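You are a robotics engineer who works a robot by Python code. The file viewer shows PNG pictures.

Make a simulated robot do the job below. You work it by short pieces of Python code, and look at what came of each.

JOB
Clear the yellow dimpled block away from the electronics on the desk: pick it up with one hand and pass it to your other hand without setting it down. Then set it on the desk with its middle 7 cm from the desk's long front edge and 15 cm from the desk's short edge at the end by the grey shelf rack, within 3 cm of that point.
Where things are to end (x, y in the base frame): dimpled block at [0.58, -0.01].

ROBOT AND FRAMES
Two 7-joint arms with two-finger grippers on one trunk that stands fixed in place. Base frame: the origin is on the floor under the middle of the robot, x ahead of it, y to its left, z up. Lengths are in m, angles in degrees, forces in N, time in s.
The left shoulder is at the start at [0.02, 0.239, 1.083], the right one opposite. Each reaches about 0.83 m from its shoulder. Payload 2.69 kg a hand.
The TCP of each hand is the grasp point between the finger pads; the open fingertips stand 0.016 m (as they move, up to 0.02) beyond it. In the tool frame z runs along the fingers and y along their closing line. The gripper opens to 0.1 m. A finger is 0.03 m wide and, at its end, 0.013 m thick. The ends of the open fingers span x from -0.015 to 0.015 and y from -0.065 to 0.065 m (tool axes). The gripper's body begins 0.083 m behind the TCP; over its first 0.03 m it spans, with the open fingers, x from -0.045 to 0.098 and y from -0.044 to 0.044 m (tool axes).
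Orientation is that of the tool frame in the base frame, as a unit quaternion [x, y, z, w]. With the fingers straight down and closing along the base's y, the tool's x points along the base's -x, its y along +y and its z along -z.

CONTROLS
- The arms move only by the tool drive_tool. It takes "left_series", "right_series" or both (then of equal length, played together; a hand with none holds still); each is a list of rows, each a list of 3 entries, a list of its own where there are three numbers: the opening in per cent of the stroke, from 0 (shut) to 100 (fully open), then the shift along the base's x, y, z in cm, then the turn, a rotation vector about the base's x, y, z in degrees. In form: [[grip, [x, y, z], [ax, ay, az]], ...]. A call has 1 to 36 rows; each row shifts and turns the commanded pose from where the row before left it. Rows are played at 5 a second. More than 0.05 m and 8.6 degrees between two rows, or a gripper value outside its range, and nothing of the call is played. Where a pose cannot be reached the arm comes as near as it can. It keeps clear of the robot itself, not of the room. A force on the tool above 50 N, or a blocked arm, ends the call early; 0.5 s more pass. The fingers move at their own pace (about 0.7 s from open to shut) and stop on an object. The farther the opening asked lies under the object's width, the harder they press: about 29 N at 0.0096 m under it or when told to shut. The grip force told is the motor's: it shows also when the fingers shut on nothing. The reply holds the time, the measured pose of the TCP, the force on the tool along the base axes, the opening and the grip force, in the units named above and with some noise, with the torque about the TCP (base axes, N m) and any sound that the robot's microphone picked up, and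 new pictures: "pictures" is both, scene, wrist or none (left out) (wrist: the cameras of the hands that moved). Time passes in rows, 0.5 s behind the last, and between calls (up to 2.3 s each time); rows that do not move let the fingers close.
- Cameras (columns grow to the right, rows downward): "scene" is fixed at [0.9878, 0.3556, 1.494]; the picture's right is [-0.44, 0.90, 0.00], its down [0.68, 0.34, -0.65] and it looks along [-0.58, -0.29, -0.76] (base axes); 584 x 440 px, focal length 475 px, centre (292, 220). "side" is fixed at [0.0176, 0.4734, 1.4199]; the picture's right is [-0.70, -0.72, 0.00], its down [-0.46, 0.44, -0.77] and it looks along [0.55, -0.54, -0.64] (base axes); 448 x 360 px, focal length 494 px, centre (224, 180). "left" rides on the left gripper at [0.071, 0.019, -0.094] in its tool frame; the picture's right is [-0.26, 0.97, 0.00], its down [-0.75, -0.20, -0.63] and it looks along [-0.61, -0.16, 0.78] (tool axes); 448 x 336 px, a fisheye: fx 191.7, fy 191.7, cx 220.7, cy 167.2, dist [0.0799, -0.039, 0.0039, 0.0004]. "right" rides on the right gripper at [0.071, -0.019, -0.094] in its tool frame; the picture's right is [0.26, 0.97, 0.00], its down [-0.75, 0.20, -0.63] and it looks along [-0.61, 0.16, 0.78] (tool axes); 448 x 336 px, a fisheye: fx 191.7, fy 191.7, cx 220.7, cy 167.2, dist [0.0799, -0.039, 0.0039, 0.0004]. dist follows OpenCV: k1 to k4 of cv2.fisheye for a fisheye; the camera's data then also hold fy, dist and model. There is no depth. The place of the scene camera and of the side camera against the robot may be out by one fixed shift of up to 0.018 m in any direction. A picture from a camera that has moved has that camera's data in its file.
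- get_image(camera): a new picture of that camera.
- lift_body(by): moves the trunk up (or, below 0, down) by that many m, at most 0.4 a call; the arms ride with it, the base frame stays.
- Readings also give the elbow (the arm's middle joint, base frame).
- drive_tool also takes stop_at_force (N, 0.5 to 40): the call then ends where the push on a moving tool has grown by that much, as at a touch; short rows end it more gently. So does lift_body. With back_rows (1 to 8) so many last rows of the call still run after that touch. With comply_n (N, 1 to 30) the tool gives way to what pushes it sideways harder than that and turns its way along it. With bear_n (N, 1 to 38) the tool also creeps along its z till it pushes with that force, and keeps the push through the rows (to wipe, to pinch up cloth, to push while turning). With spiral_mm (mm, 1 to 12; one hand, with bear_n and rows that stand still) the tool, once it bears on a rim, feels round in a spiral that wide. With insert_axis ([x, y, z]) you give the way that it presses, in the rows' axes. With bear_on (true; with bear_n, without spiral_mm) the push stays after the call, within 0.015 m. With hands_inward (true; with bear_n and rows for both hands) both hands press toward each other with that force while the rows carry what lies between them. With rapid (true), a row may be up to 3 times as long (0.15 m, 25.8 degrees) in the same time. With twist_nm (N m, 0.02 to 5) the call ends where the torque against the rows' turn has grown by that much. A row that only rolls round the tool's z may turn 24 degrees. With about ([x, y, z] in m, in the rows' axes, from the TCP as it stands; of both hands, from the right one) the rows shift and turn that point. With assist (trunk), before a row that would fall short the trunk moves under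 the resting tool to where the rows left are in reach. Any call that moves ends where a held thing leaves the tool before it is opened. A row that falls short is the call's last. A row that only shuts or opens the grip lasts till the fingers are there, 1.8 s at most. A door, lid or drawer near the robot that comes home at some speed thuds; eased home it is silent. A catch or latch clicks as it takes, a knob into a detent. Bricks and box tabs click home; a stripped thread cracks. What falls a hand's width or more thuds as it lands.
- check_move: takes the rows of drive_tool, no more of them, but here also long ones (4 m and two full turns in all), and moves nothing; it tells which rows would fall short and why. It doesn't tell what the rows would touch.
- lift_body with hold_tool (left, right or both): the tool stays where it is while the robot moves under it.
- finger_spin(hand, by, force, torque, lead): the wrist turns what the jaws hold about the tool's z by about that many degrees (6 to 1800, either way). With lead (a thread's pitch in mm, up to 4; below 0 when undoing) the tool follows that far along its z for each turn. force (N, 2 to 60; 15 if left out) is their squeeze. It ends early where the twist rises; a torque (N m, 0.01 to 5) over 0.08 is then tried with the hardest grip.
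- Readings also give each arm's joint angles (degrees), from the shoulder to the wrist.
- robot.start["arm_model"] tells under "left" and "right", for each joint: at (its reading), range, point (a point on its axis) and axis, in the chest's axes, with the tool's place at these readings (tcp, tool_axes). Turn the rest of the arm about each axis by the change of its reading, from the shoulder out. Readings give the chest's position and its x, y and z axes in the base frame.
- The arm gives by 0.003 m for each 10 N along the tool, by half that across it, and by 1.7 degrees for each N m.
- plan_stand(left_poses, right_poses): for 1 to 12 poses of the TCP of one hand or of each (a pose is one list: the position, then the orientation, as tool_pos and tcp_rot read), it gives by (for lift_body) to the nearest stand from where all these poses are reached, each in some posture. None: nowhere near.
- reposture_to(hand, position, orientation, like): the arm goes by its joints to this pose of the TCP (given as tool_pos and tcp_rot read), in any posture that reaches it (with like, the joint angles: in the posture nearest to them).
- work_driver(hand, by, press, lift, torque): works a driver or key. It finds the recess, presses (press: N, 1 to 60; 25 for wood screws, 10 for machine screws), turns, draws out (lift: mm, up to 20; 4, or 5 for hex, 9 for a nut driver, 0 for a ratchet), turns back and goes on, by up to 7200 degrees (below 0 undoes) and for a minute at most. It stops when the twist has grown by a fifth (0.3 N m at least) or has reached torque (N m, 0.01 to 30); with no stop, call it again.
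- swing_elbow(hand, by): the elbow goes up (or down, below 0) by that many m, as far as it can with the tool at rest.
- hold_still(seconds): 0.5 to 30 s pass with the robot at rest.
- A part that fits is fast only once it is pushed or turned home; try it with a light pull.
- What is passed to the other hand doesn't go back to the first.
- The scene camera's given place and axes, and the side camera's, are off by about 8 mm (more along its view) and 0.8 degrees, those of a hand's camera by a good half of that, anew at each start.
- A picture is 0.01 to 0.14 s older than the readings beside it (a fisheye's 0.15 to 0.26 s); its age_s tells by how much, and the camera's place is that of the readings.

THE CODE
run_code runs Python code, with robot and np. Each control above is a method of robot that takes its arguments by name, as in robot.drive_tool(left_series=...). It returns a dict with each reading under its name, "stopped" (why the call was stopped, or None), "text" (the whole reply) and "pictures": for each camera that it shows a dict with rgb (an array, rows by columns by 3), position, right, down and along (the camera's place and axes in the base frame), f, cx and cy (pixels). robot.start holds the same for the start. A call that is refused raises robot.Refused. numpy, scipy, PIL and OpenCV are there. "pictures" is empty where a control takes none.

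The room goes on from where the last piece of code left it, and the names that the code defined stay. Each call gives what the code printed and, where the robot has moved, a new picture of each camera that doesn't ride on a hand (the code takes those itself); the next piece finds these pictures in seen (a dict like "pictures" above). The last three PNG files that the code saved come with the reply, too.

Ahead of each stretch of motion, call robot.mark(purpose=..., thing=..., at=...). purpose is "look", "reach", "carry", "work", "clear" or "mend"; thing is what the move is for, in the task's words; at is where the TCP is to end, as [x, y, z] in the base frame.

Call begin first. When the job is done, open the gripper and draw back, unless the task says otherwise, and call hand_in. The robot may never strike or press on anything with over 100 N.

Request:
begin()

```text
The code runs in /workdir/runs/start0.
time_s: 0.0
left_tool_pos: [0.3889, 0.2833, 1.0572]
left_tcp_rot: [-0.001, 1.0, 0.0, -0.002]
left_ft_force: [0.2, 0.1, 0.8]
left_ft_torque: [0.02, 0.0, -0.04]
left_opening: 0.1002
left_grip_force: 0.0
left_joint angles: [171.1, 1.3, -7.2, 112.0, 0.0, -58.1, -7.3]
left_elbow: [0.0997, 0.2502, 1.3982]
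right_tool_pos: [0.5066, -0.1315, 1.0399]
right_tcp_rot: [-0.001, 1.0, -0.001, 0.0]
right_ft_force: [0.2, 0.3, -0.3]
right_ft_torque: [0.02, -0.02, 0.02]
right_opening: 0.1001
right_grip_force: 0.0
right_joint angles: [149.0, -4.8, 13.6, 82.0, -3.5, -65.9, 15.4]
right_elbow: [0.2095, -0.2038, 1.3398]
trunk travel left (down, up): [-0.309, 0.381]
chest position: [0.0193, -0.0009, 1.0813]
chest axes: [[0.9999, 0.0006, -0.0173], [-0.0006, 1.0, 0.0], [0.0173, 0.0, 0.9999]]
at 0 s; pictures: scene, side
```

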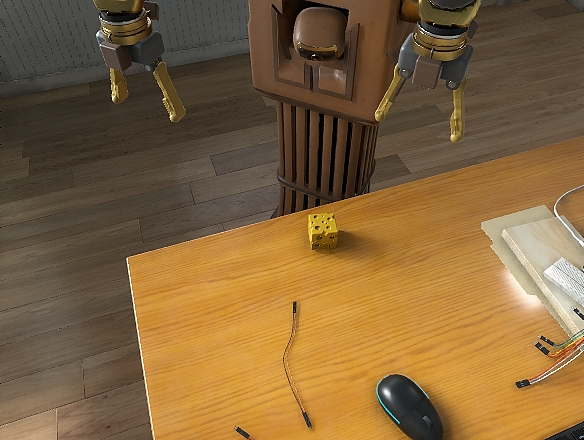

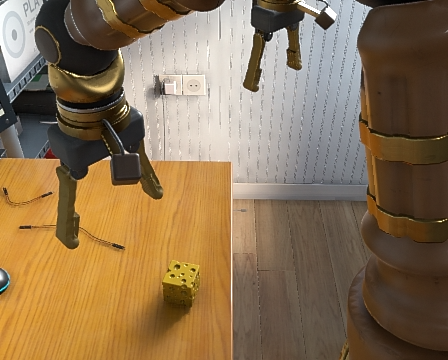

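```python
from PIL import Image
import json
S=robot.start
print(S.keys())
print(S['text'])
for k,v in S['pictures'].items():
    print(k,{a:b for a,b in v.items() if a!='rgb'})
print(S['arm_model'])
P=S['pictures']
def crop(p,box,s,name):
    Image.fromarray(p['rgb']).crop(box).resize(((box[2]-box[0])*s,(box[3]-box[1])*s),Image.BICUBIC).save(name)
crop(P['scene'],(290,195,360,265),12,'a.png')
crop(P['side'],(145,245,215,315),12,'b.png')
```

```text
dict_keys(['stopped', 'text', 'time_s', 'left_tool_pos', 'left_tcp_rot', 'left_ft_force', 'left_ft_torque', 'left_opening', 'left_grip_force', 'left_joint angles', 'left_elbow', 'right_tool_pos', 'right_tcp_rot', 'right_ft_force', 'right_ft_torque', 'right_opening', 'right_grip_force', 'right_joint angles', 'right_elbow', 'trunk travel left (down, up)', 'chest position', 'chest axes', 'pictures', 'arm_model'])
time_s: 0.0
left_tool_pos: [0.3889, 0.2833, 1.0572]
left_tcp_rot: [-0.001, 1.0, 0.0, -0.002]
left_ft_force: [0.2, 0.1, 0.8]
left_ft_torque: [0.02, 0.0, -0.04]
left_opening: 0.1002
left_grip_force: 0.0
left_joint angles: [171.1, 1.3, -7.2, 112.0, 0.0, -58.1, -7.3]
left_elbow: [0.0997, 0.2502, 1.3982]
right_tool_pos: [0.5066, -0.1315, 1.0399]
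right_tcp_rot: [-0.001, 1.0, -0.001, 0.0]
right_ft_force: [0.2, 0.3, -0.3]
right_ft_torque: [0.02, -0.02, 0.02]
right_opening: 0.1001
right_grip_force: 0.0
right_joint angles: [149.0, -4.8, 13.6, 82.0, -3.5, -65.9, 15.4]
right_elbow: [0.2095, -0.2038, 1.3398]
trunk travel left (down, up): [-0.309, 0.381]
chest position: [0.0193, -0.0009, 1.0813]
chest axes: [[0.9999, 0.0006, -0.0173], [-0.0006, 1.0, 0.0], [0.0173, 0.0, 0.9999]]
scene {'position': array([0.9878, 0.3556, 1.494 ]), 'right': array([-0.4443,  0.8959,  0.    ]), 'down': array([ 0.6803,  0.3373, -0.6507]), 'along': array([-0.583 , -0.2891, -0.7593]), 'f': 474.6, 'cx': 292.0, 'cy': 220.0, 'age_s': 0.102}
right {'position': array([ 0.4361, -0.1494,  1.1318]), 'right': array([-2.594e-01,  9.658e-01, -7.000e-04]), 'down': array([0.7512, 0.2022, 0.6283]), 'along': array([ 0.607 ,  0.1625, -0.7779]), 'f': 191.7, 'cx': 220.7, 'cy': 167.2, 'fy': 191.7, 'dist': array([ 0.0799, -0.039 ,  0.0039,  0.0004]), 'model': 'fisheye', 'age_s': 0.23}
left {'position': array([0.3181, 0.3028, 1.1503]), 'right': array([ 2.563e-01,  9.666e-01, -7.000e-04]), 'down': array([ 0.7517, -0.1988,  0.6289]), 'along': array([ 0.6077, -0.1617, -0.7775]), 'f': 191.7, 'cx': 220.7, 'cy': 167.2, 'fy': 191.7, 'dist': array([ 0.0799, -0.039 ,  0.0039,  0.0004]), 'model': 'fisheye', 'age_s': 0.195}
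side {'position': array([0.0176, 0.4734, 1.4199]), 'right': array([-0.6971, -0.7169,  0.    ]), 'down': array([-0.4561,  0.4435, -0.7716]), 'along': array([ 0.5532, -0.5379, -0.6361]), 'f': 494.5, 'cx': 224.0, 'cy': 180.0, 'age_s': 0.081}
{'left': {'at': [171.11, 1.27, -7.19, 112.05, 0.03, -58.06, -7.26], 'range': [[-66.0, 170.0], [-23.0, 147.0], [-147.0, 147.0], [2.0, 144.0], [-164.0, 164.0], [-115.0, 115.0], [-172.0, 172.0]], 'point': [[0.0013, 0.1698, 0.0004], [0.0013, 0.2388, 0.0004], [0.0146, 0.2409, 0.0962], [0.0747, 0.2496, 0.3156], [0.1712, 0.2619, 0.2935], [0.345, 0.2837, 0.1922], [0.3468, 0.2836, 0.1372]], 'axis': [[0.0, -1.0, 0.0], [-0.9905, 0.0, 0.1375], [-0.1375, -0.0221, -0.9903], [-0.127, 0.9919, -0.0045], [-0.8589, -0.1077, 0.5007], [0.1273, -0.9919, 0.005], [-0.0334, 0.0007, 0.9994]], 'slides': [False, False, False, False, False, False, False], 'tcp': [0.3518, 0.2835, -0.0127], 'tool_axes': [[-0.9994, -0.0011, -0.0334], [-0.001, 1.0, -0.0008], [0.0334, -0.0007, -0.9994]]}, 'right': {'at': [149.0, -4.81, 13.59, 82.02, -3.53, -65.92, 15.42], 'range': [[-66.0, 170.0], [-23.0, 147.0], [-147.0, 147.0], [2.0, 144.0], [-164.0, 164.0], [-115.0, 115.0], [-172.0, 172.0]], 'point': [[0.0013, -0.1698, 0.0004], [0.0013, -0.2388, 0.0004], [0.0495, -0.2307, 0.0839], [0.1866, -0.2049, 0.2637], [0.2828, -0.1802, 0.255], [0.4635, -0.1309, 0.1784], [0.4654, -0.131, 0.1234]], 'axis': [[0.0, -1.0, 0.0], [0.8659, 0.0, -0.5002], [0.4984, 0.0838, 0.8629], [-0.2443, 0.9686, 0.0471], [0.8929, 0.2436, -0.3787], [0.2671, -0.9636, 0.01], [0.0334, -0.0011, -0.9994]], 'slides': [False, False, False, False, False, False, False], 'tcp': [0.4704, -0.1311, -0.0265], 'tool_axes': [[-0.9994, -0.0014, -0.0334], [-0.0013, 1.0, -0.0011], [0.0334, -0.0011, -0.9994]]}}
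at 0 s; pictures: a.png, b.png
```

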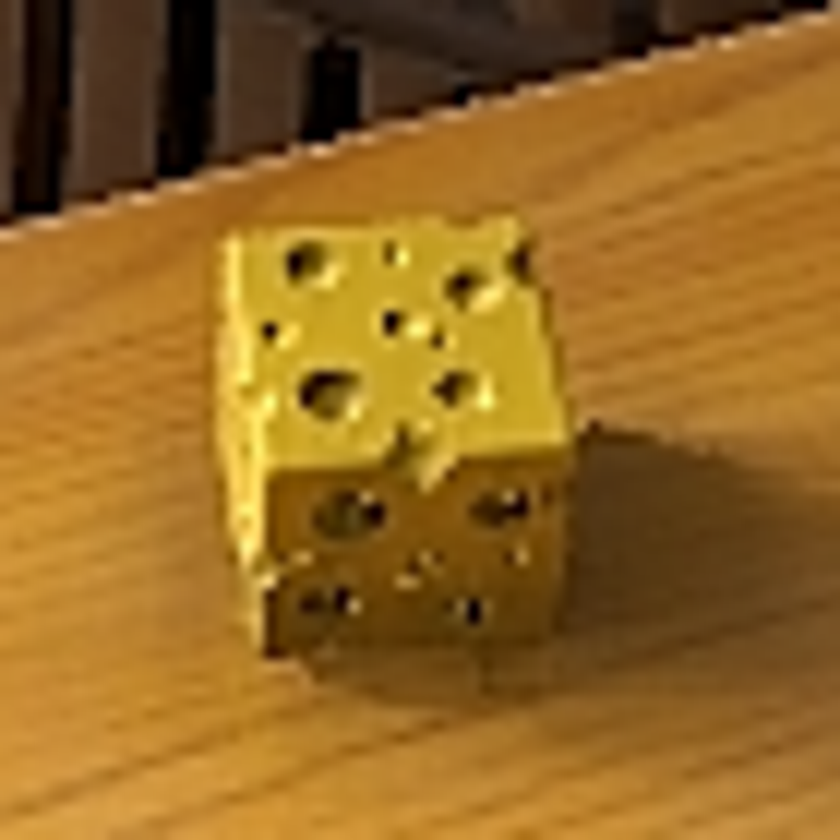

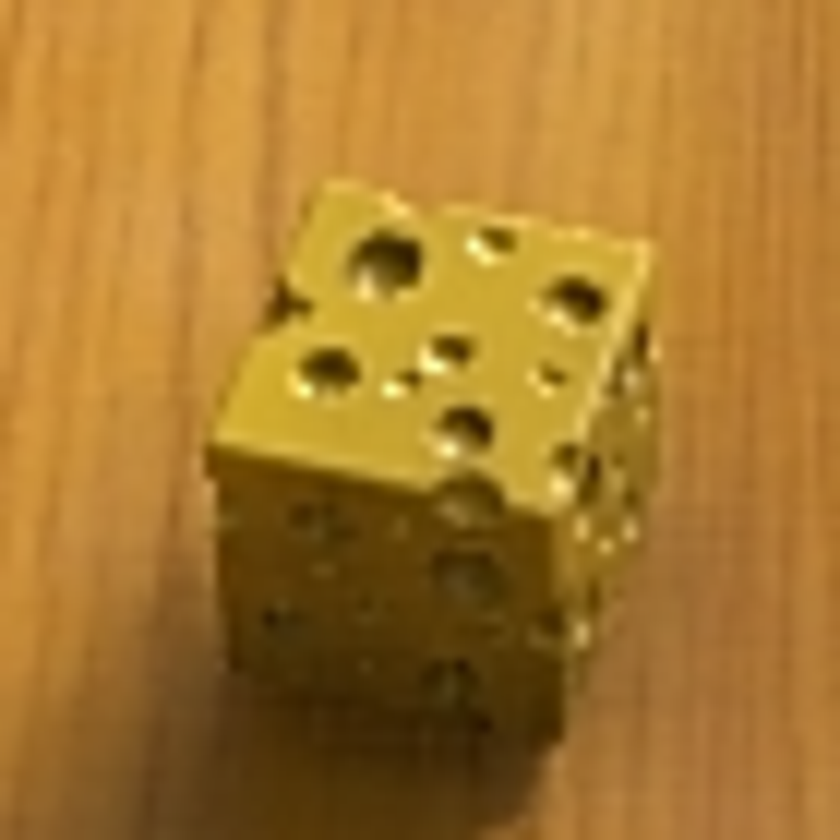

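```python
import cv2
from scipy.spatial.transform import Rotation as R
def ray(p,u,v):
    if p.get('model')=='fisheye':
        K=np.array([[p['f'],0,p['cx']],[0,p['fy'],p['cy']],[0,0,1]])
        x,y=cv2.fisheye.undistortPoints(np.array([[[u,v]]],float),K,np.array(p['dist']))[0,0]
    else:
        x=(u-p['cx'])/p['f'];y=(v-p['cy'])/p['f']
    d=x*np.array(p['right'])+y*np.array(p['down'])+np.array(p['along'])
    return np.array(p['position']),d/np.linalg.norm(d)
def proj(p,X):
    X=np.atleast_2d(X)-p['position']
    c=np.stack([X@p['right'],X@p['down'],X@p['along']],1)
    if p.get('model')=='fisheye':
        r=np.hypot(c[:,0],c[:,1]);th=np.arctan2(r,c[:,2]);k=p['dist']
        td=th*(1+k[0]*th**2+k[1]*th**4+k[2]*th**6+k[3]*th**8)
        return np.stack([p['cx']+p['f']*td*c[:,0]/r,p['cy']+p['fy']*td*c[:,1]/r],1)
    return np.stack([p['cx']+p['f']*c[:,0]/c[:,2],p['cy']+p['f']*c[:,1]/c[:,2]],1)
def tri(rs):
    A=np.zeros((3,3));b=np.zeros(3)
    for o,d in rs:
        M=np.eye(3)-np.outer(d,d);A+=M;b+=M@o
    X=np.linalg.solve(A,b)
    return X,[np.linalg.norm(np.cross(X-o,d)) for o,d in rs]
def onz(p,u,v,z):
    o,d=ray(p,u,v);return o+d*(z-o[2])/d[2]
np.set_printoptions(precision=4,suppress=True)
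sc=lambda x,y:(290+x/12-.5,195+y/12-.5)
sd=lambda x,y:(145+x/12-.5,245+y/12-.5)
pairs={'A(-x,-y)':((228,235),(652,243)),'B(-x,+y)':((520,215),(555,513)),'C(+x,+y)':((570,442),(208,442)),'D(+x,-y)':((268,470),(330,180)),'Cb':((558,632),(230,672))}
for k,(a,b) in pairs.items():
    print(k,tri([ray(P['scene'],*sc(*a)),ray(P['side'],*sd(*b))]))
print('corner',tri([ray(P['scene'],127,257),ray(P['side'],231.5,161)]))
Image.fromarray(np.hstack([P['left']['rgb'],P['right']['rgb']])).resize((1792,672),Image.BICUBIC).save('a.png')
crop(P['scene'],(0,0,584,440),2,'b.png')
crop(P['side'],(0,0,448,360),3,'c.png')
```

```text
A(-x,-y) (array([0.4306, 0.1215, 0.8   ]), [np.float64(0.007709570609018598), np.float64(0.007709570609018566)])
B(-x,+y) (array([0.4051, 0.1616, 0.7999]), [np.float64(0.007339306920097773), np.float64(0.0073393069200978316)])
C(+x,+y) (array([0.4454, 0.1873, 0.8003]), [np.float64(0.007099721788696352), np.float64(0.0070997217886963155)])
D(+x,-y) (array([0.4706, 0.1463, 0.7988]), [np.float64(0.006683716787591582), np.float64(0.006683716787591721)])
Cb (array([0.4452, 0.1887, 0.7522]), [np.float64(0.006862408224525345), np.float64(0.006862408224525315)])
corner (array([ 0.6439, -0.166 ,  0.7454]), [np.float64(0.007493201637319747), np.float64(0.007493201637319554)])
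at 0 s; pictures: a.png, b.png, c.png
```

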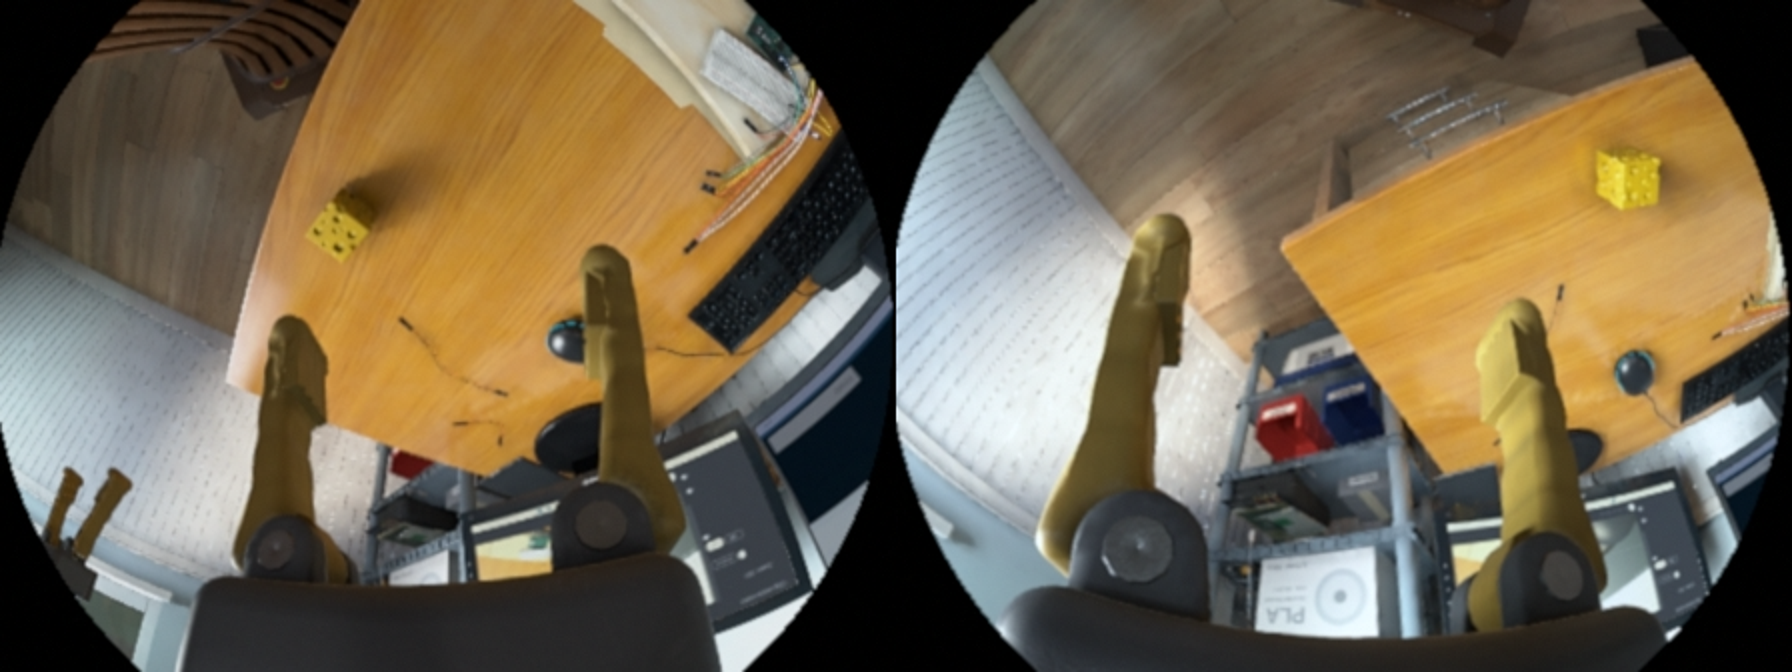

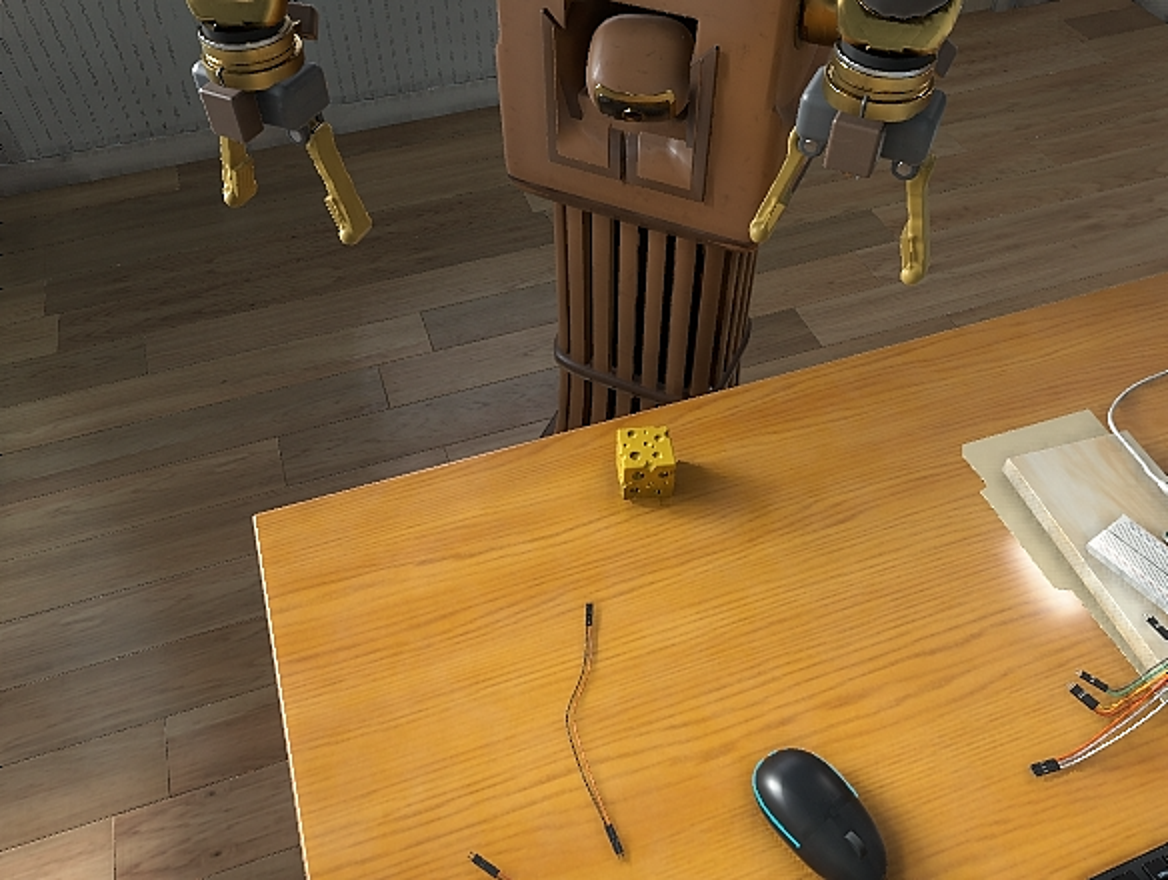

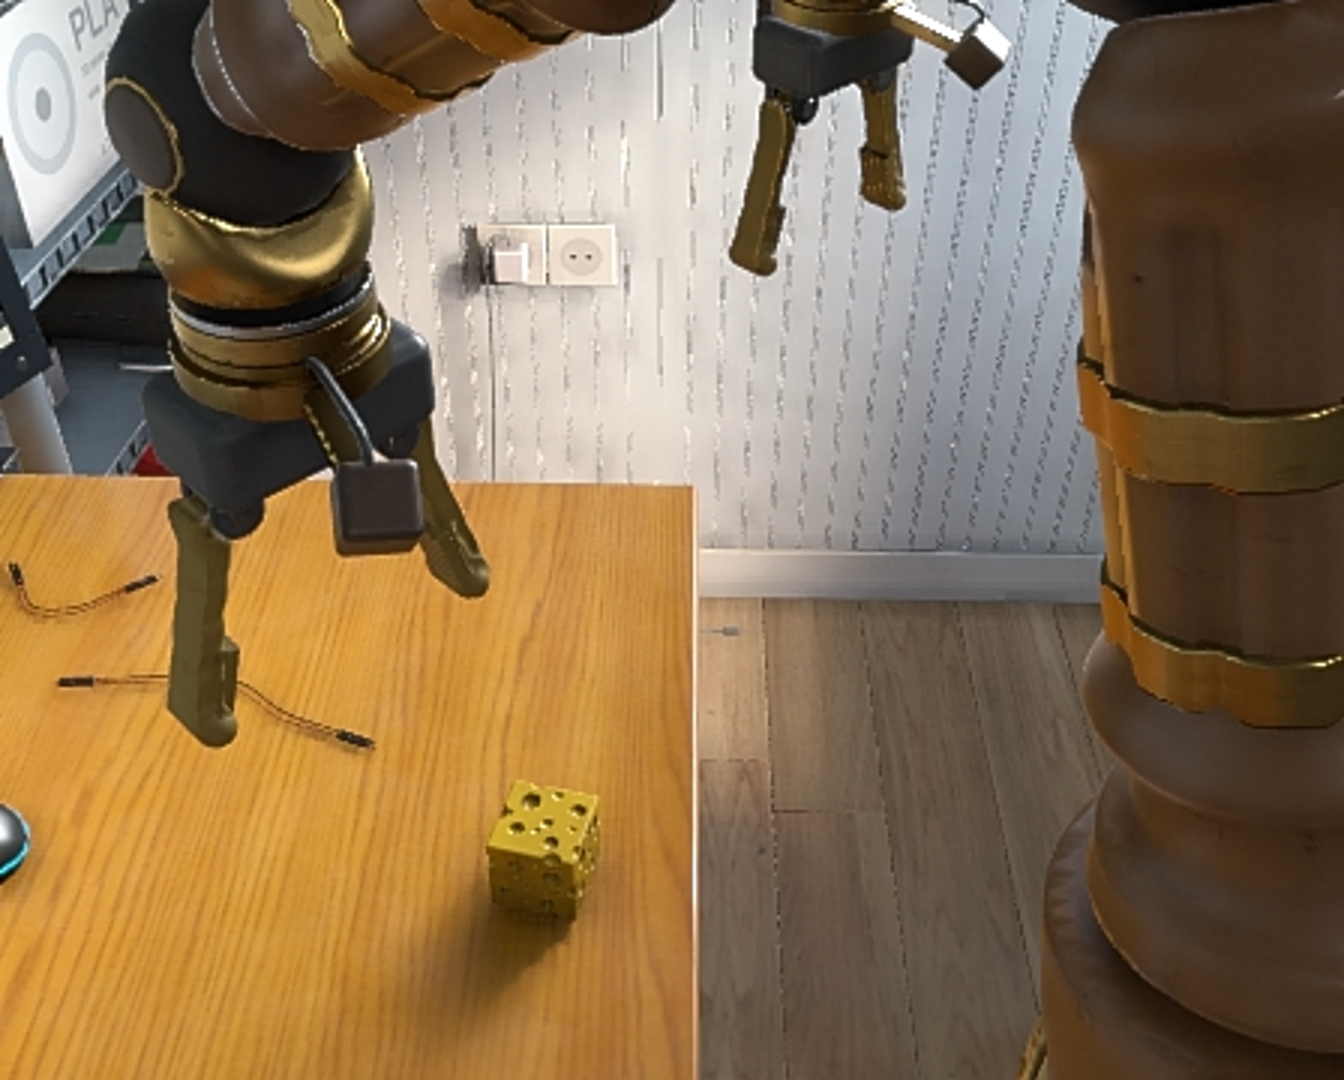

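```python
L0=robot.get_image(camera='left')['pictures']['left'];R0=robot.get_image(camera='right')['pictures']['right']
def cube(c,yaw,s=0.048,Rm=None):
    if Rm is None: Rm=R.from_euler('z',yaw,degrees=True).as_matrix()
    V=np.array([[i,j,k] for i in(-1,1) for j in(-1,1) for k in(-1,1)])*s/2
    return V@Rm.T+c
E=[(a,b) for a in range(8) for b in range(a+1,8) if bin(a^b).count('1')==1]
def overlay(p,V,name=None,half=35,s=12,draw=True):
    uv=proj(p,V);c=uv.mean(0).round().astype(int)
    box=(c[0]-half,c[1]-half,c[0]+half,c[1]+half)
    im=np.array(Image.fromarray(p['rgb']).crop(box).resize((2*half*s,2*half*s),Image.BICUBIC))
    q=((uv-np.array(box[:2])+.5)*s).round().astype(int)
    if draw:
        for a,b in E: cv2.line(im,tuple(map(int,q[a])),tuple(map(int,q[b])),(255,0,0),1)
        for i in range(8): cv2.putText(im,str(i),tuple(map(int,q[i])),0,.6,(0,0,255),2)
    if name: Image.fromarray(im).save(name)
    print(name,box)
    return im
V=cube(np.array([.438,.154,.776]),32)
overlay(L0,V,'a.png');overlay(R0,V,'b.png')
```

```text
a.png (np.int64(132), np.int64(77), np.int64(202), np.int64(147))
b.png (np.int64(324), np.int64(56), np.int64(394), np.int64(126))
at 0 s; pictures: a.png, b.png
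```

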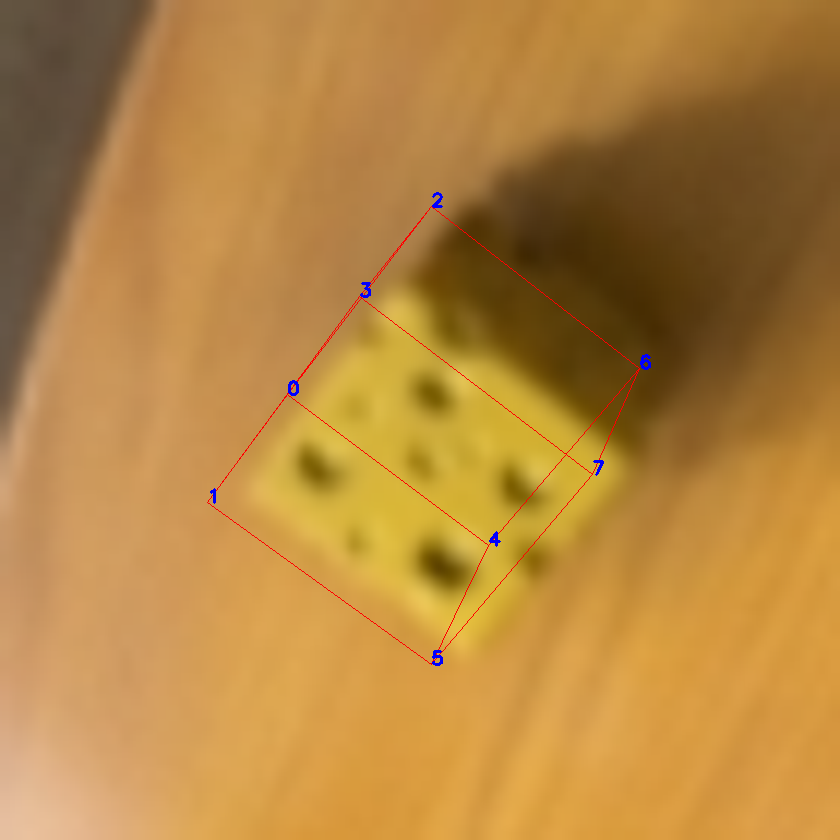

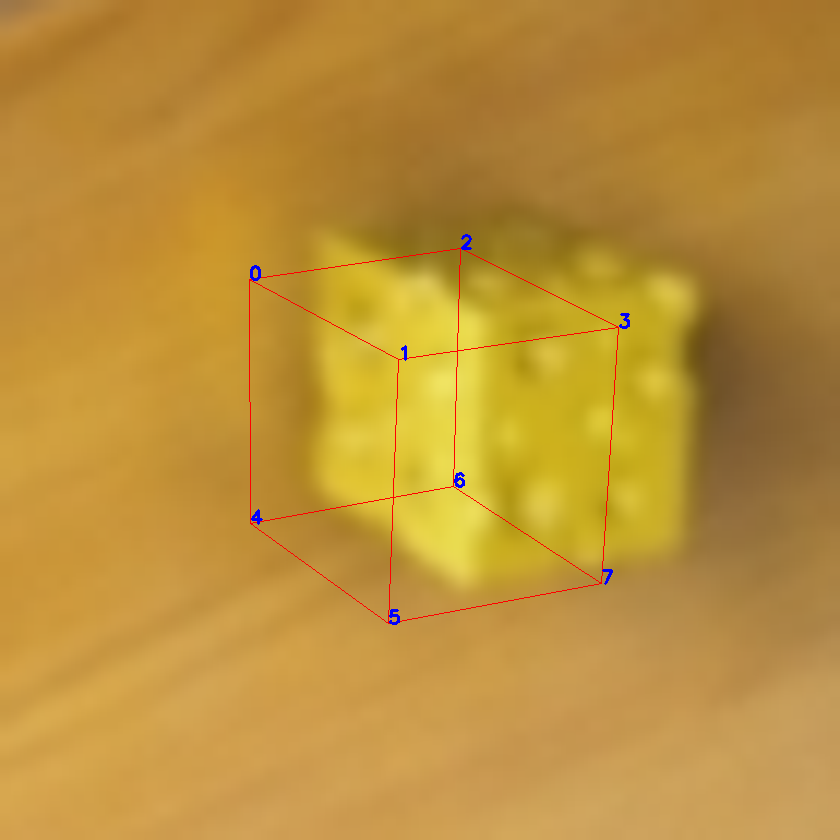

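```python
from scipy.optimize import least_squares
lc=lambda x,y:(132+x/12-.5,77+y/12-.5)
rc=lambda x,y:(324+x/12-.5,56+y/12-.5)
cams={'scene':P['scene'],'side':P['side'],'L':L0,'R':R0}
obs=[('scene',1,sc(228,235)),('scene',3,sc(520,215)),('scene',7,sc(570,442)),('scene',5,sc(268,470)),('scene',6,sc(558,632)),('scene',4,sc(265,658)),
('side',1,sd(652,243)),('side',3,sd(555,513)),('side',7,sd(208,442)),('side',5,sd(330,180)),('side',6,sd(230,672)),('side',2,sd(560,742)),
('L',1,lc(245,492)),('L',3,lc(400,285)),('L',7,lc(632,462)),('L',5,lc(468,655)),('L',2,lc(470,198)),
('R',0,rc(315,232)),('R',4,rc(315,488)),('R',5,rc(468,590)),('R',7,rc(682,550)),('R',3,rc(698,285)),('R',1,rc(480,318)),
('scene',8,(126.8,257.5)),('side',8,(232,161.7)),('L',8,(113,190)),('R',8,((1283-896)/2-.5,244/2-.5))]
def adj(p,d):
    q=dict(p);Rm=R.from_rotvec(d[3:]).as_matrix()
    q['position']=p['position']+d[:3]
    for k in('right','down','along'):q[k]=Rm@p[k]
    return q
names=list(cams)
def res(x):
    V=np.vstack([cube(x[:3],x[3],x[4]),[x[5],x[6],x[2]-x[4]/2]])
    r=[]
    cs={n:adj(cams[n],x[7+6*i:13+6*i]) for i,n in enumerate(names)}
    for n,i,uv in obs: r+=list((proj(cs[n],V[i])[0]-uv)/0.6)
    for i,n in enumerate(names):
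        d=x[7+6*i:13+6*i]
        sp,sa=(0.009,np.radians(.6)) if i<2 else (0.003,np.radians(.35))
        r+=list(d[:3]/sp)+list(d[3:]/sa)
    return np.array(r)
f=least_squares(res,np.r_[.438,.154,.776,32,.048,.644,-.166,np.zeros(24)])
print(f.x[:7]);print(f.x[7:].reshape(4,6));print(f.fun.round(1))
CS={n:adj(cams[n],f.x[7+6*i:13+6*i]) for i,n in enumerate(names)}
zd=f.x[2]-f.x[4]/2
c0=np.array([f.x[5],f.x[6],zd])
e1=onz(CS['scene'],583,137,zd)-c0;e1/=np.linalg.norm(e1)
e2=onz(CS['scene'],152,439,zd)-c0;e2/=np.linalg.norm(e2)
print(zd,e1,e2,c0+.15*e1+.07*e2)
print('wire',onz(CS['scene'],294.5,301,zd),onz(CS['scene'],309,427,zd))
```

```text
[ 0.4335  0.1561  0.7812 31.8492  0.048   0.6315 -0.1613]
[[-0.0082 -0.0006 -0.0084 -0.0061 -0.0004 -0.0186]
 [-0.0051  0.0029  0.0058 -0.0103  0.0001 -0.0025]
 [-0.0041 -0.0008  0.0033 -0.0112 -0.0002 -0.0043]
 [ 0.0055  0.0006 -0.003  -0.0043 -0.0089  0.0008]]
[-0.4  0.5  0.4 -0.4  0.7  0.1 -0.1  0.1 -0.4 -0.  -0.7  0.3  0.5  0.1
 -0.2  0.3 -0.3  0.3 -1.2 -0.2  0.2 -0.3  0.9 -0.2 -0.  -0.3 -0.1 -0.1
  0.1  0.3  0.1 -0.2 -0.  -0.6  0.8  0.4  0.5 -0.4 -0.6 -0.4 -0.9  0.
 -0.2  0.5 -0.4 -0.4  0.5 -0.5  0.2 -0.2 -0.9  1.3  0.4  0.8 -0.9 -0.1
 -0.9 -0.6 -0.  -1.8 -0.6  0.3  0.6 -1.   0.  -0.2 -1.4 -0.3  1.1 -1.8
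 -0.  -0.7  1.8  0.2 -1.  -0.7 -1.5  0.1]
0.7572024835637665 [-0.7002  0.714   0.    ] [0.7195 0.6945 0.    ] [ 0.5768 -0.0056  0.7572]
wire [0.5831 0.1678 0.7572] [0.7673 0.2777 0.7572]
at 0 s; pictures: none, as the robot has not moved
```

```python
crop(P['side'],(35,85,175,260),6,'a.png')
crop(P['scene'],(365,0,495,150),7,'b.png')
crop(P['side'],(235,0,345,100),9,'c.png')
```

```text
at 0 s; pictures: a.png, b.png, c.png
```

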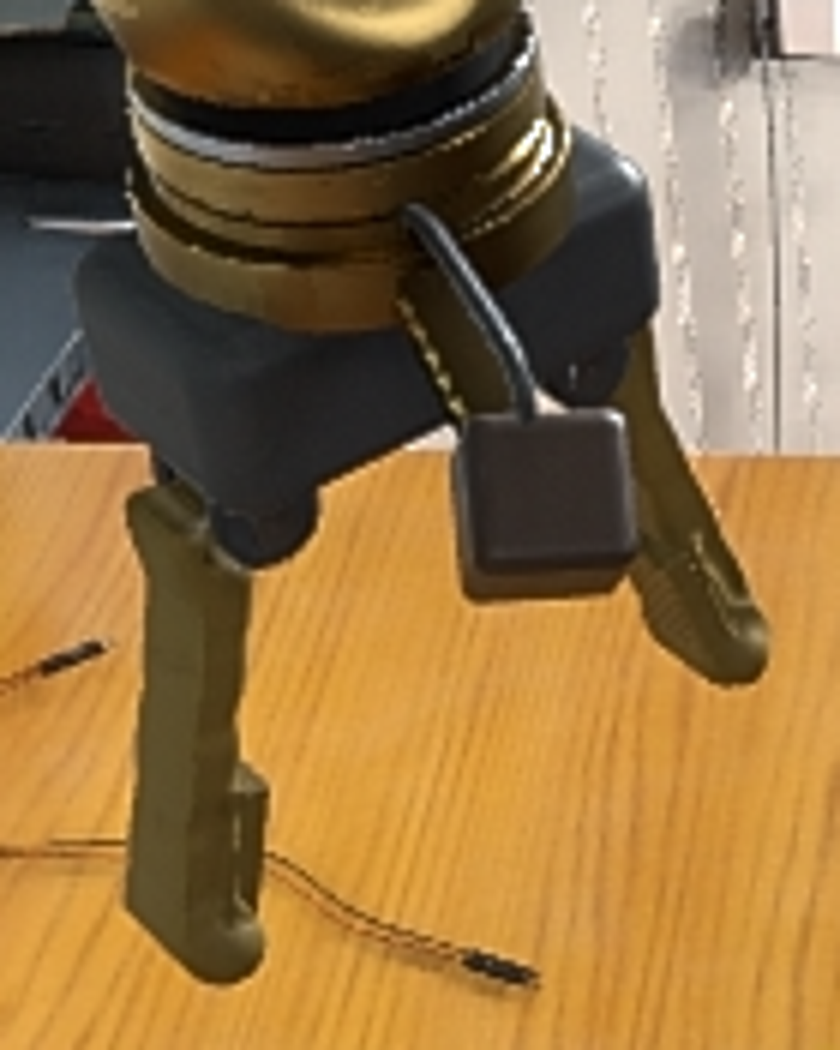

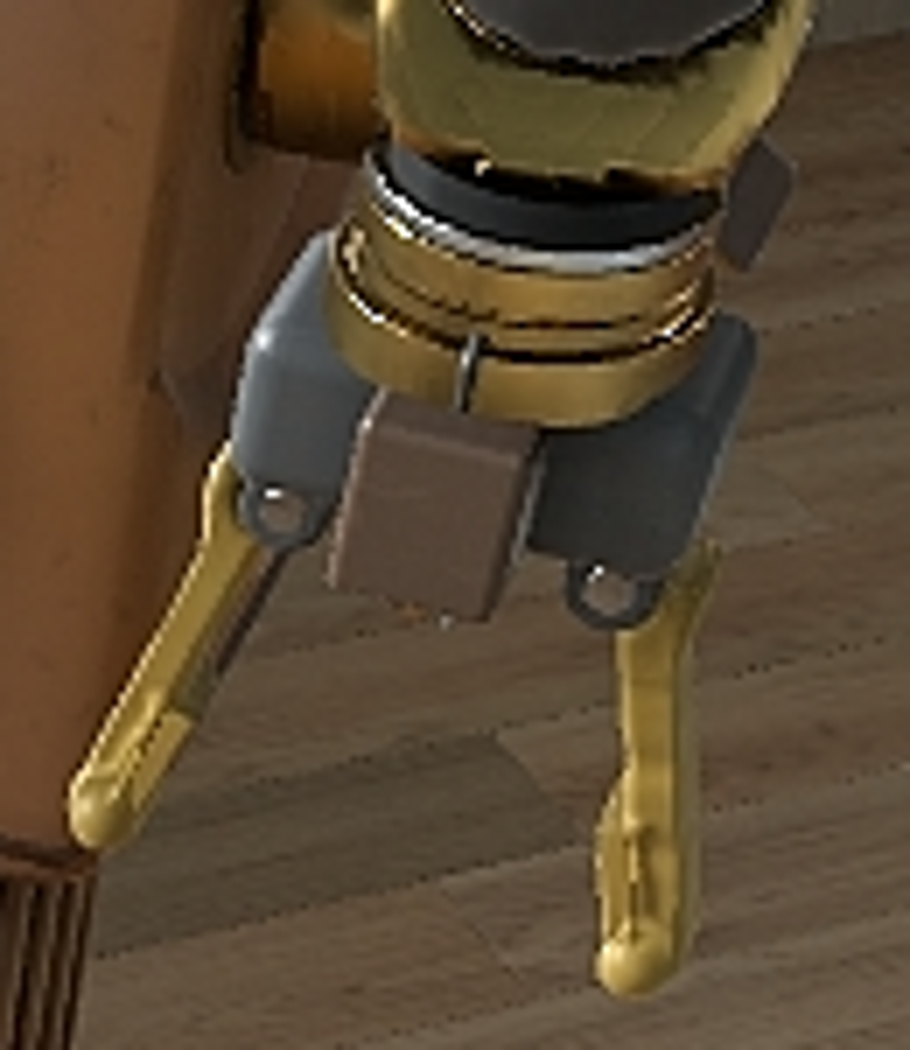

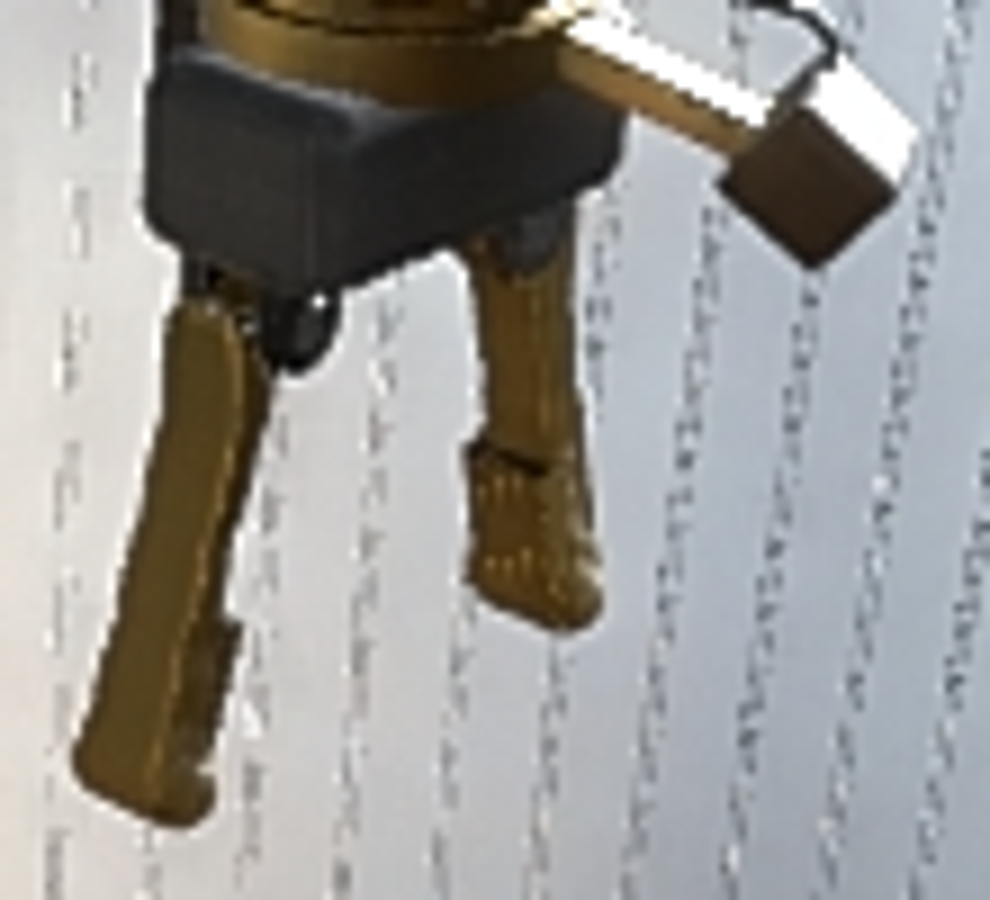

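```python
def Rdown(yaw): return R.from_euler('z',yaw,degrees=True)*R.from_quat([0,1,0,0])
def Rside(head,t): return R.from_euler('z',head,degrees=True)*R.from_euler('y',-(90-t),degrees=True)*R.from_quat([0,1,0,0])
def ease(s): s=np.clip(s,0,1);return s*s*(3-2*s)
def bez(pts,s):
    pts=[np.array(p,float) for p in pts]
    while len(pts)>1: pts=[a+(b-a)*s for a,b in zip(pts,pts[1:])]
    return pts[0]
def slerp(a,b,s): return R.from_rotvec((b*a.inv()).as_rotvec()*s)*a
def torows(p0,r0,poses):
    rows=[]
    for g,p,r in poses:
        rows.append([float(g),[float(v) for v in (p-p0)*100],[float(v) for v in (r*r0.inv()).as_rotvec(degrees=True)]]);p0,r0=p,r
    return rows
def path(pts,r0,r1,g0,g1,n,rspan=(0,1)):
    out=[]
    for i in range(1,n+1):
        s=ease(i/n);sr=ease((i/n-rspan[0])/(rspan[1]-rspan[0]))
        out.append((g0+(g1-g0)*s,bez(pts,s),slerp(r0,r1,sr)))
    return out
def pose(rd,h): return np.array(rd[h+'_tool_pos']),R.from_quat(rd[h+'_tcp_rot'])
def mx(rows): return max(np.linalg.norm(r[1]) for r in rows),max(np.linalg.norm(r[2]) for r in rows)
B=f.x[:3].copy();yawB=f.x[3]
pl,rl=pose(S,'left');pr,rr=pose(S,'right')
H=np.array([.52,.07,.875]);head=46;t=20
print(Rside(head,t).as_matrix())
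dz=Rside(head,t).as_matrix()[:,2]
G=np.array([.578,-.009,B[2]])
up=np.array([0,0,1.])
Lp=[(80,B+.08*up,Rdown(yawB-90)),(80,B+.008*up,Rdown(yawB-90)),(48,H+.008*up,Rdown(head-90)),(48,H+.008*up,Rdown(head-90)),(70,H+.008*up,Rdown(head-90)),(70,H+.12*up,Rdown(head-90)),(70,H+.12*up,Rdown(head-90)),(70,H+.12*up,Rdown(head-90))]
Rp=[(100,pr,rr),(100,pr,rr),(80,H-.09*dz,Rside(head,t)),(80,H-.005*dz,Rside(head,t)),(48,H-.005*dz,Rside(head,t)),(48,H-.005*dz,Rside(head,t)),(48,G-.005*dz,Rside(44,t)),(80,G-.09*dz+.05*up,Rside(44,t))]
print(robot.check_move(left_series=torows(pl,rl,Lp),right_series=torows(pr,rr,Rp))['text'])
# own kinematics, for the wrist's behaviour on the way
AM=S['arm_model'];Cp=np.array(S['chest position']);Ca=np.array(S['chest axes']).T
def fk(h,q):
    m=AM[h];Rm=np.eye(3);tt=np.zeros(3);pts=[];ax=[]
    for i in range(7):
        p=Rm@np.array(m['point'][i])+tt;a=Rm@np.array(m['axis'][i]);pts.append(Ca@p+Cp);ax.append(Ca@a)
        Q=R.from_rotvec(a/np.linalg.norm(a)*np.radians(q[i]-m['at'][i])).as_matrix()
        Rm=Q@Rm;tt=Q@(tt-p)+p
    return Ca@(Rm@np.array(m['tcp'])+tt)+Cp,R.from_matrix(Ca@Rm@np.array(m['tool_axes']).T),np.array(pts),np.array(ax)
print(fk('right',S['right_joint angles'])[:1],pr)
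def ik(h,q,p,r):
    q=np.array(q,float)
    for _ in range(60):
        x,rx,pts,ax=fk(h,q)
        e=np.r_[p-x,.3*(r*rx.inv()).as_rotvec()]
        J=np.vstack([np.cross(ax,x-pts).T,.3*ax.T])
        q+=np.degrees(J.T@np.linalg.solve(J@J.T+1e-4*np.eye(6),e))*.5
    return q
q=S['right_joint angles']
for g,p,r in path([pr,H-.09*dz],rr,Rside(head,t),100,80,16)+Rp[3:]:
    q=ik('right',q,p,r);print(q.round(0),fk('right',q)[2][3])
```

```text
[[-0.2376 -0.7193  0.6528]
 [-0.246   0.6947  0.676 ]
 [-0.9397  0.     -0.342 ]]
every row is in reach
(array([ 0.4894, -0.1315,  1.0468]),) [ 0.5066 -0.1315  1.0399]
[145.  -5.  13.  78.  -4. -67.  15.] [ 0.2265 -0.2044  1.3291]
[147.  -5.  14.  81.  -4. -63.  14.] [ 0.2213 -0.2059  1.3336]
[148.  -4.  15.  85.  -4. -57.  13.] [ 0.214  -0.2085  1.3395]
[150.  -3.  16.  91.  -4. -48.  12.] [ 0.2062 -0.2123  1.3457]
[151.  -2.  18.  97.  -5. -39.  10.] [ 0.1994 -0.2173  1.3508]
[152.  -1.  19. 103.  -6. -28.   8.] [ 0.1953 -0.2229  1.3538]
[152.  -0.  21. 109.  -8. -16.   6.] [ 0.1955 -0.2283  1.354 ]
[151.   1.  22. 115.  -9.  -4.   4.] [ 0.2007 -0.2325  1.3507]
[149.   1.  22. 119. -12.   8.   2.] [ 0.2109 -0.2345  1.3436]
[146.   1.  23. 122. -14.  20.  -1.] [ 0.2252 -0.234   1.3327]
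[142.   1.  23. 124. -17.  31.  -4.] [ 0.2415 -0.2318  1.3183]
[138.   0.  22. 125. -20.  40.  -6.] [ 0.2578 -0.2289  1.3019]
[134.  -0.  22. 125. -22.  48.  -9.] [ 0.272  -0.2261  1.2854]
[131.  -1.  22. 125. -25.  53. -11.] [ 0.2827 -0.2236  1.2713]
[129.  -1.  21. 125. -26.  56. -12.] [ 0.2893 -0.2219  1.2617]
[128.  -1.  21. 124. -27.  58. -12.] [ 0.2915 -0.2213  1.2582]
[120.  -8.  24. 106. -24.  49. -10.] [ 0.3103 -0.1827  1.2149]
[120.  -8.  24. 106. -24.  49. -10.] [ 0.3103 -0.1827  1.2149]
[120.  -8.  24. 106. -24.  49. -10.] [ 0.3103 -0.1827  1.2149]
[103.  -0.  16.  89. -40.  49.  -4.] [ 0.3415 -0.2295  1.1242]
[119.   8.  13. 113. -42.  55.  -7.] [ 0.3138 -0.2777  1.214 ]
at 0 s; pictures: scene, side
```

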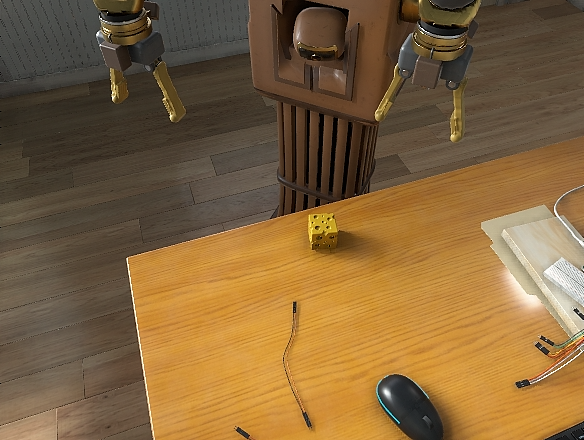

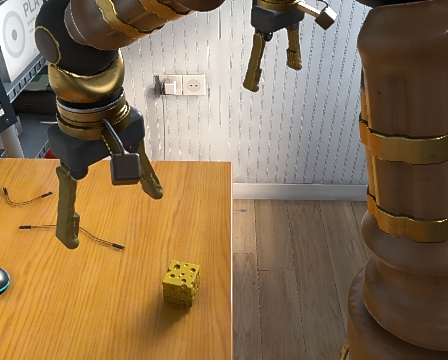

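```python
pre=B+.075*up
rows=torows(pl,rl,path([pl,pre+.08*up,pre],rl,Rdown(yawB-90),100,85,13))
print(mx(rows))
robot.mark(purpose='reach',thing='yellow dimpled block',at=list(map(float,B+.008*up)))
r=robot.drive_tool(left_series=rows,pictures='none');print(r['text'])
L1=robot.get_image(camera='left')['pictures']['left']
overlay(L1,cube(B,yawB),'a.png',half=60,s=8)
crop(L1,(0,0,448,336),2,'b.png')
```

```text
(np.float64(3.055698390912452), np.float64(6.709712864035039))
time_s: 3.9
left_tool_pos: [0.4318, 0.1566, 0.8551]
left_tcp_rot: [0.486, 0.874, -0.002, 0.001]
left_ft_force: [0.7, -0.2, 0.2]
left_ft_torque: [-0.03, 0.02, -0.01]
left_opening: 0.0847
left_grip_force: 0.2
left_joint angles: [139.8, -1.5, 13.6, 110.7, -15.3, -29.5, -33.5]
left_elbow: [0.2485, 0.2233, 1.3109]
right_tool_pos: [0.5063, -0.1311, 1.0385]
right_tcp_rot: [-0.001, 1.0, -0.001, 0.0]
right_ft_force: [0.0, -0.4, 0.6]
right_ft_torque: [0.02, -0.01, 0.01]
right_opening: 0.1001
right_grip_force: 0.0
right_joint angles: [149.0, -4.8, 13.6, 82.2, -3.5, -65.8, 15.4]
right_elbow: [0.2095, -0.2038, 1.3398]
left joints allow a turn about the tool's z of: [180.0, -90.0]
trunk travel left (down, up): [-0.309, 0.381]
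chest position: [0.0193, -0.0009, 1.0813]
chest axes: [[0.9999, 0.0001, -0.0173], [-0.0001, 1.0, 0.0], [0.0173, 0.0, 0.9999]]
a.png (np.int64(163), np.int64(56), np.int64(283), np.int64(176))
at 4 s; pictures: scene, side, a.png, b.png
```

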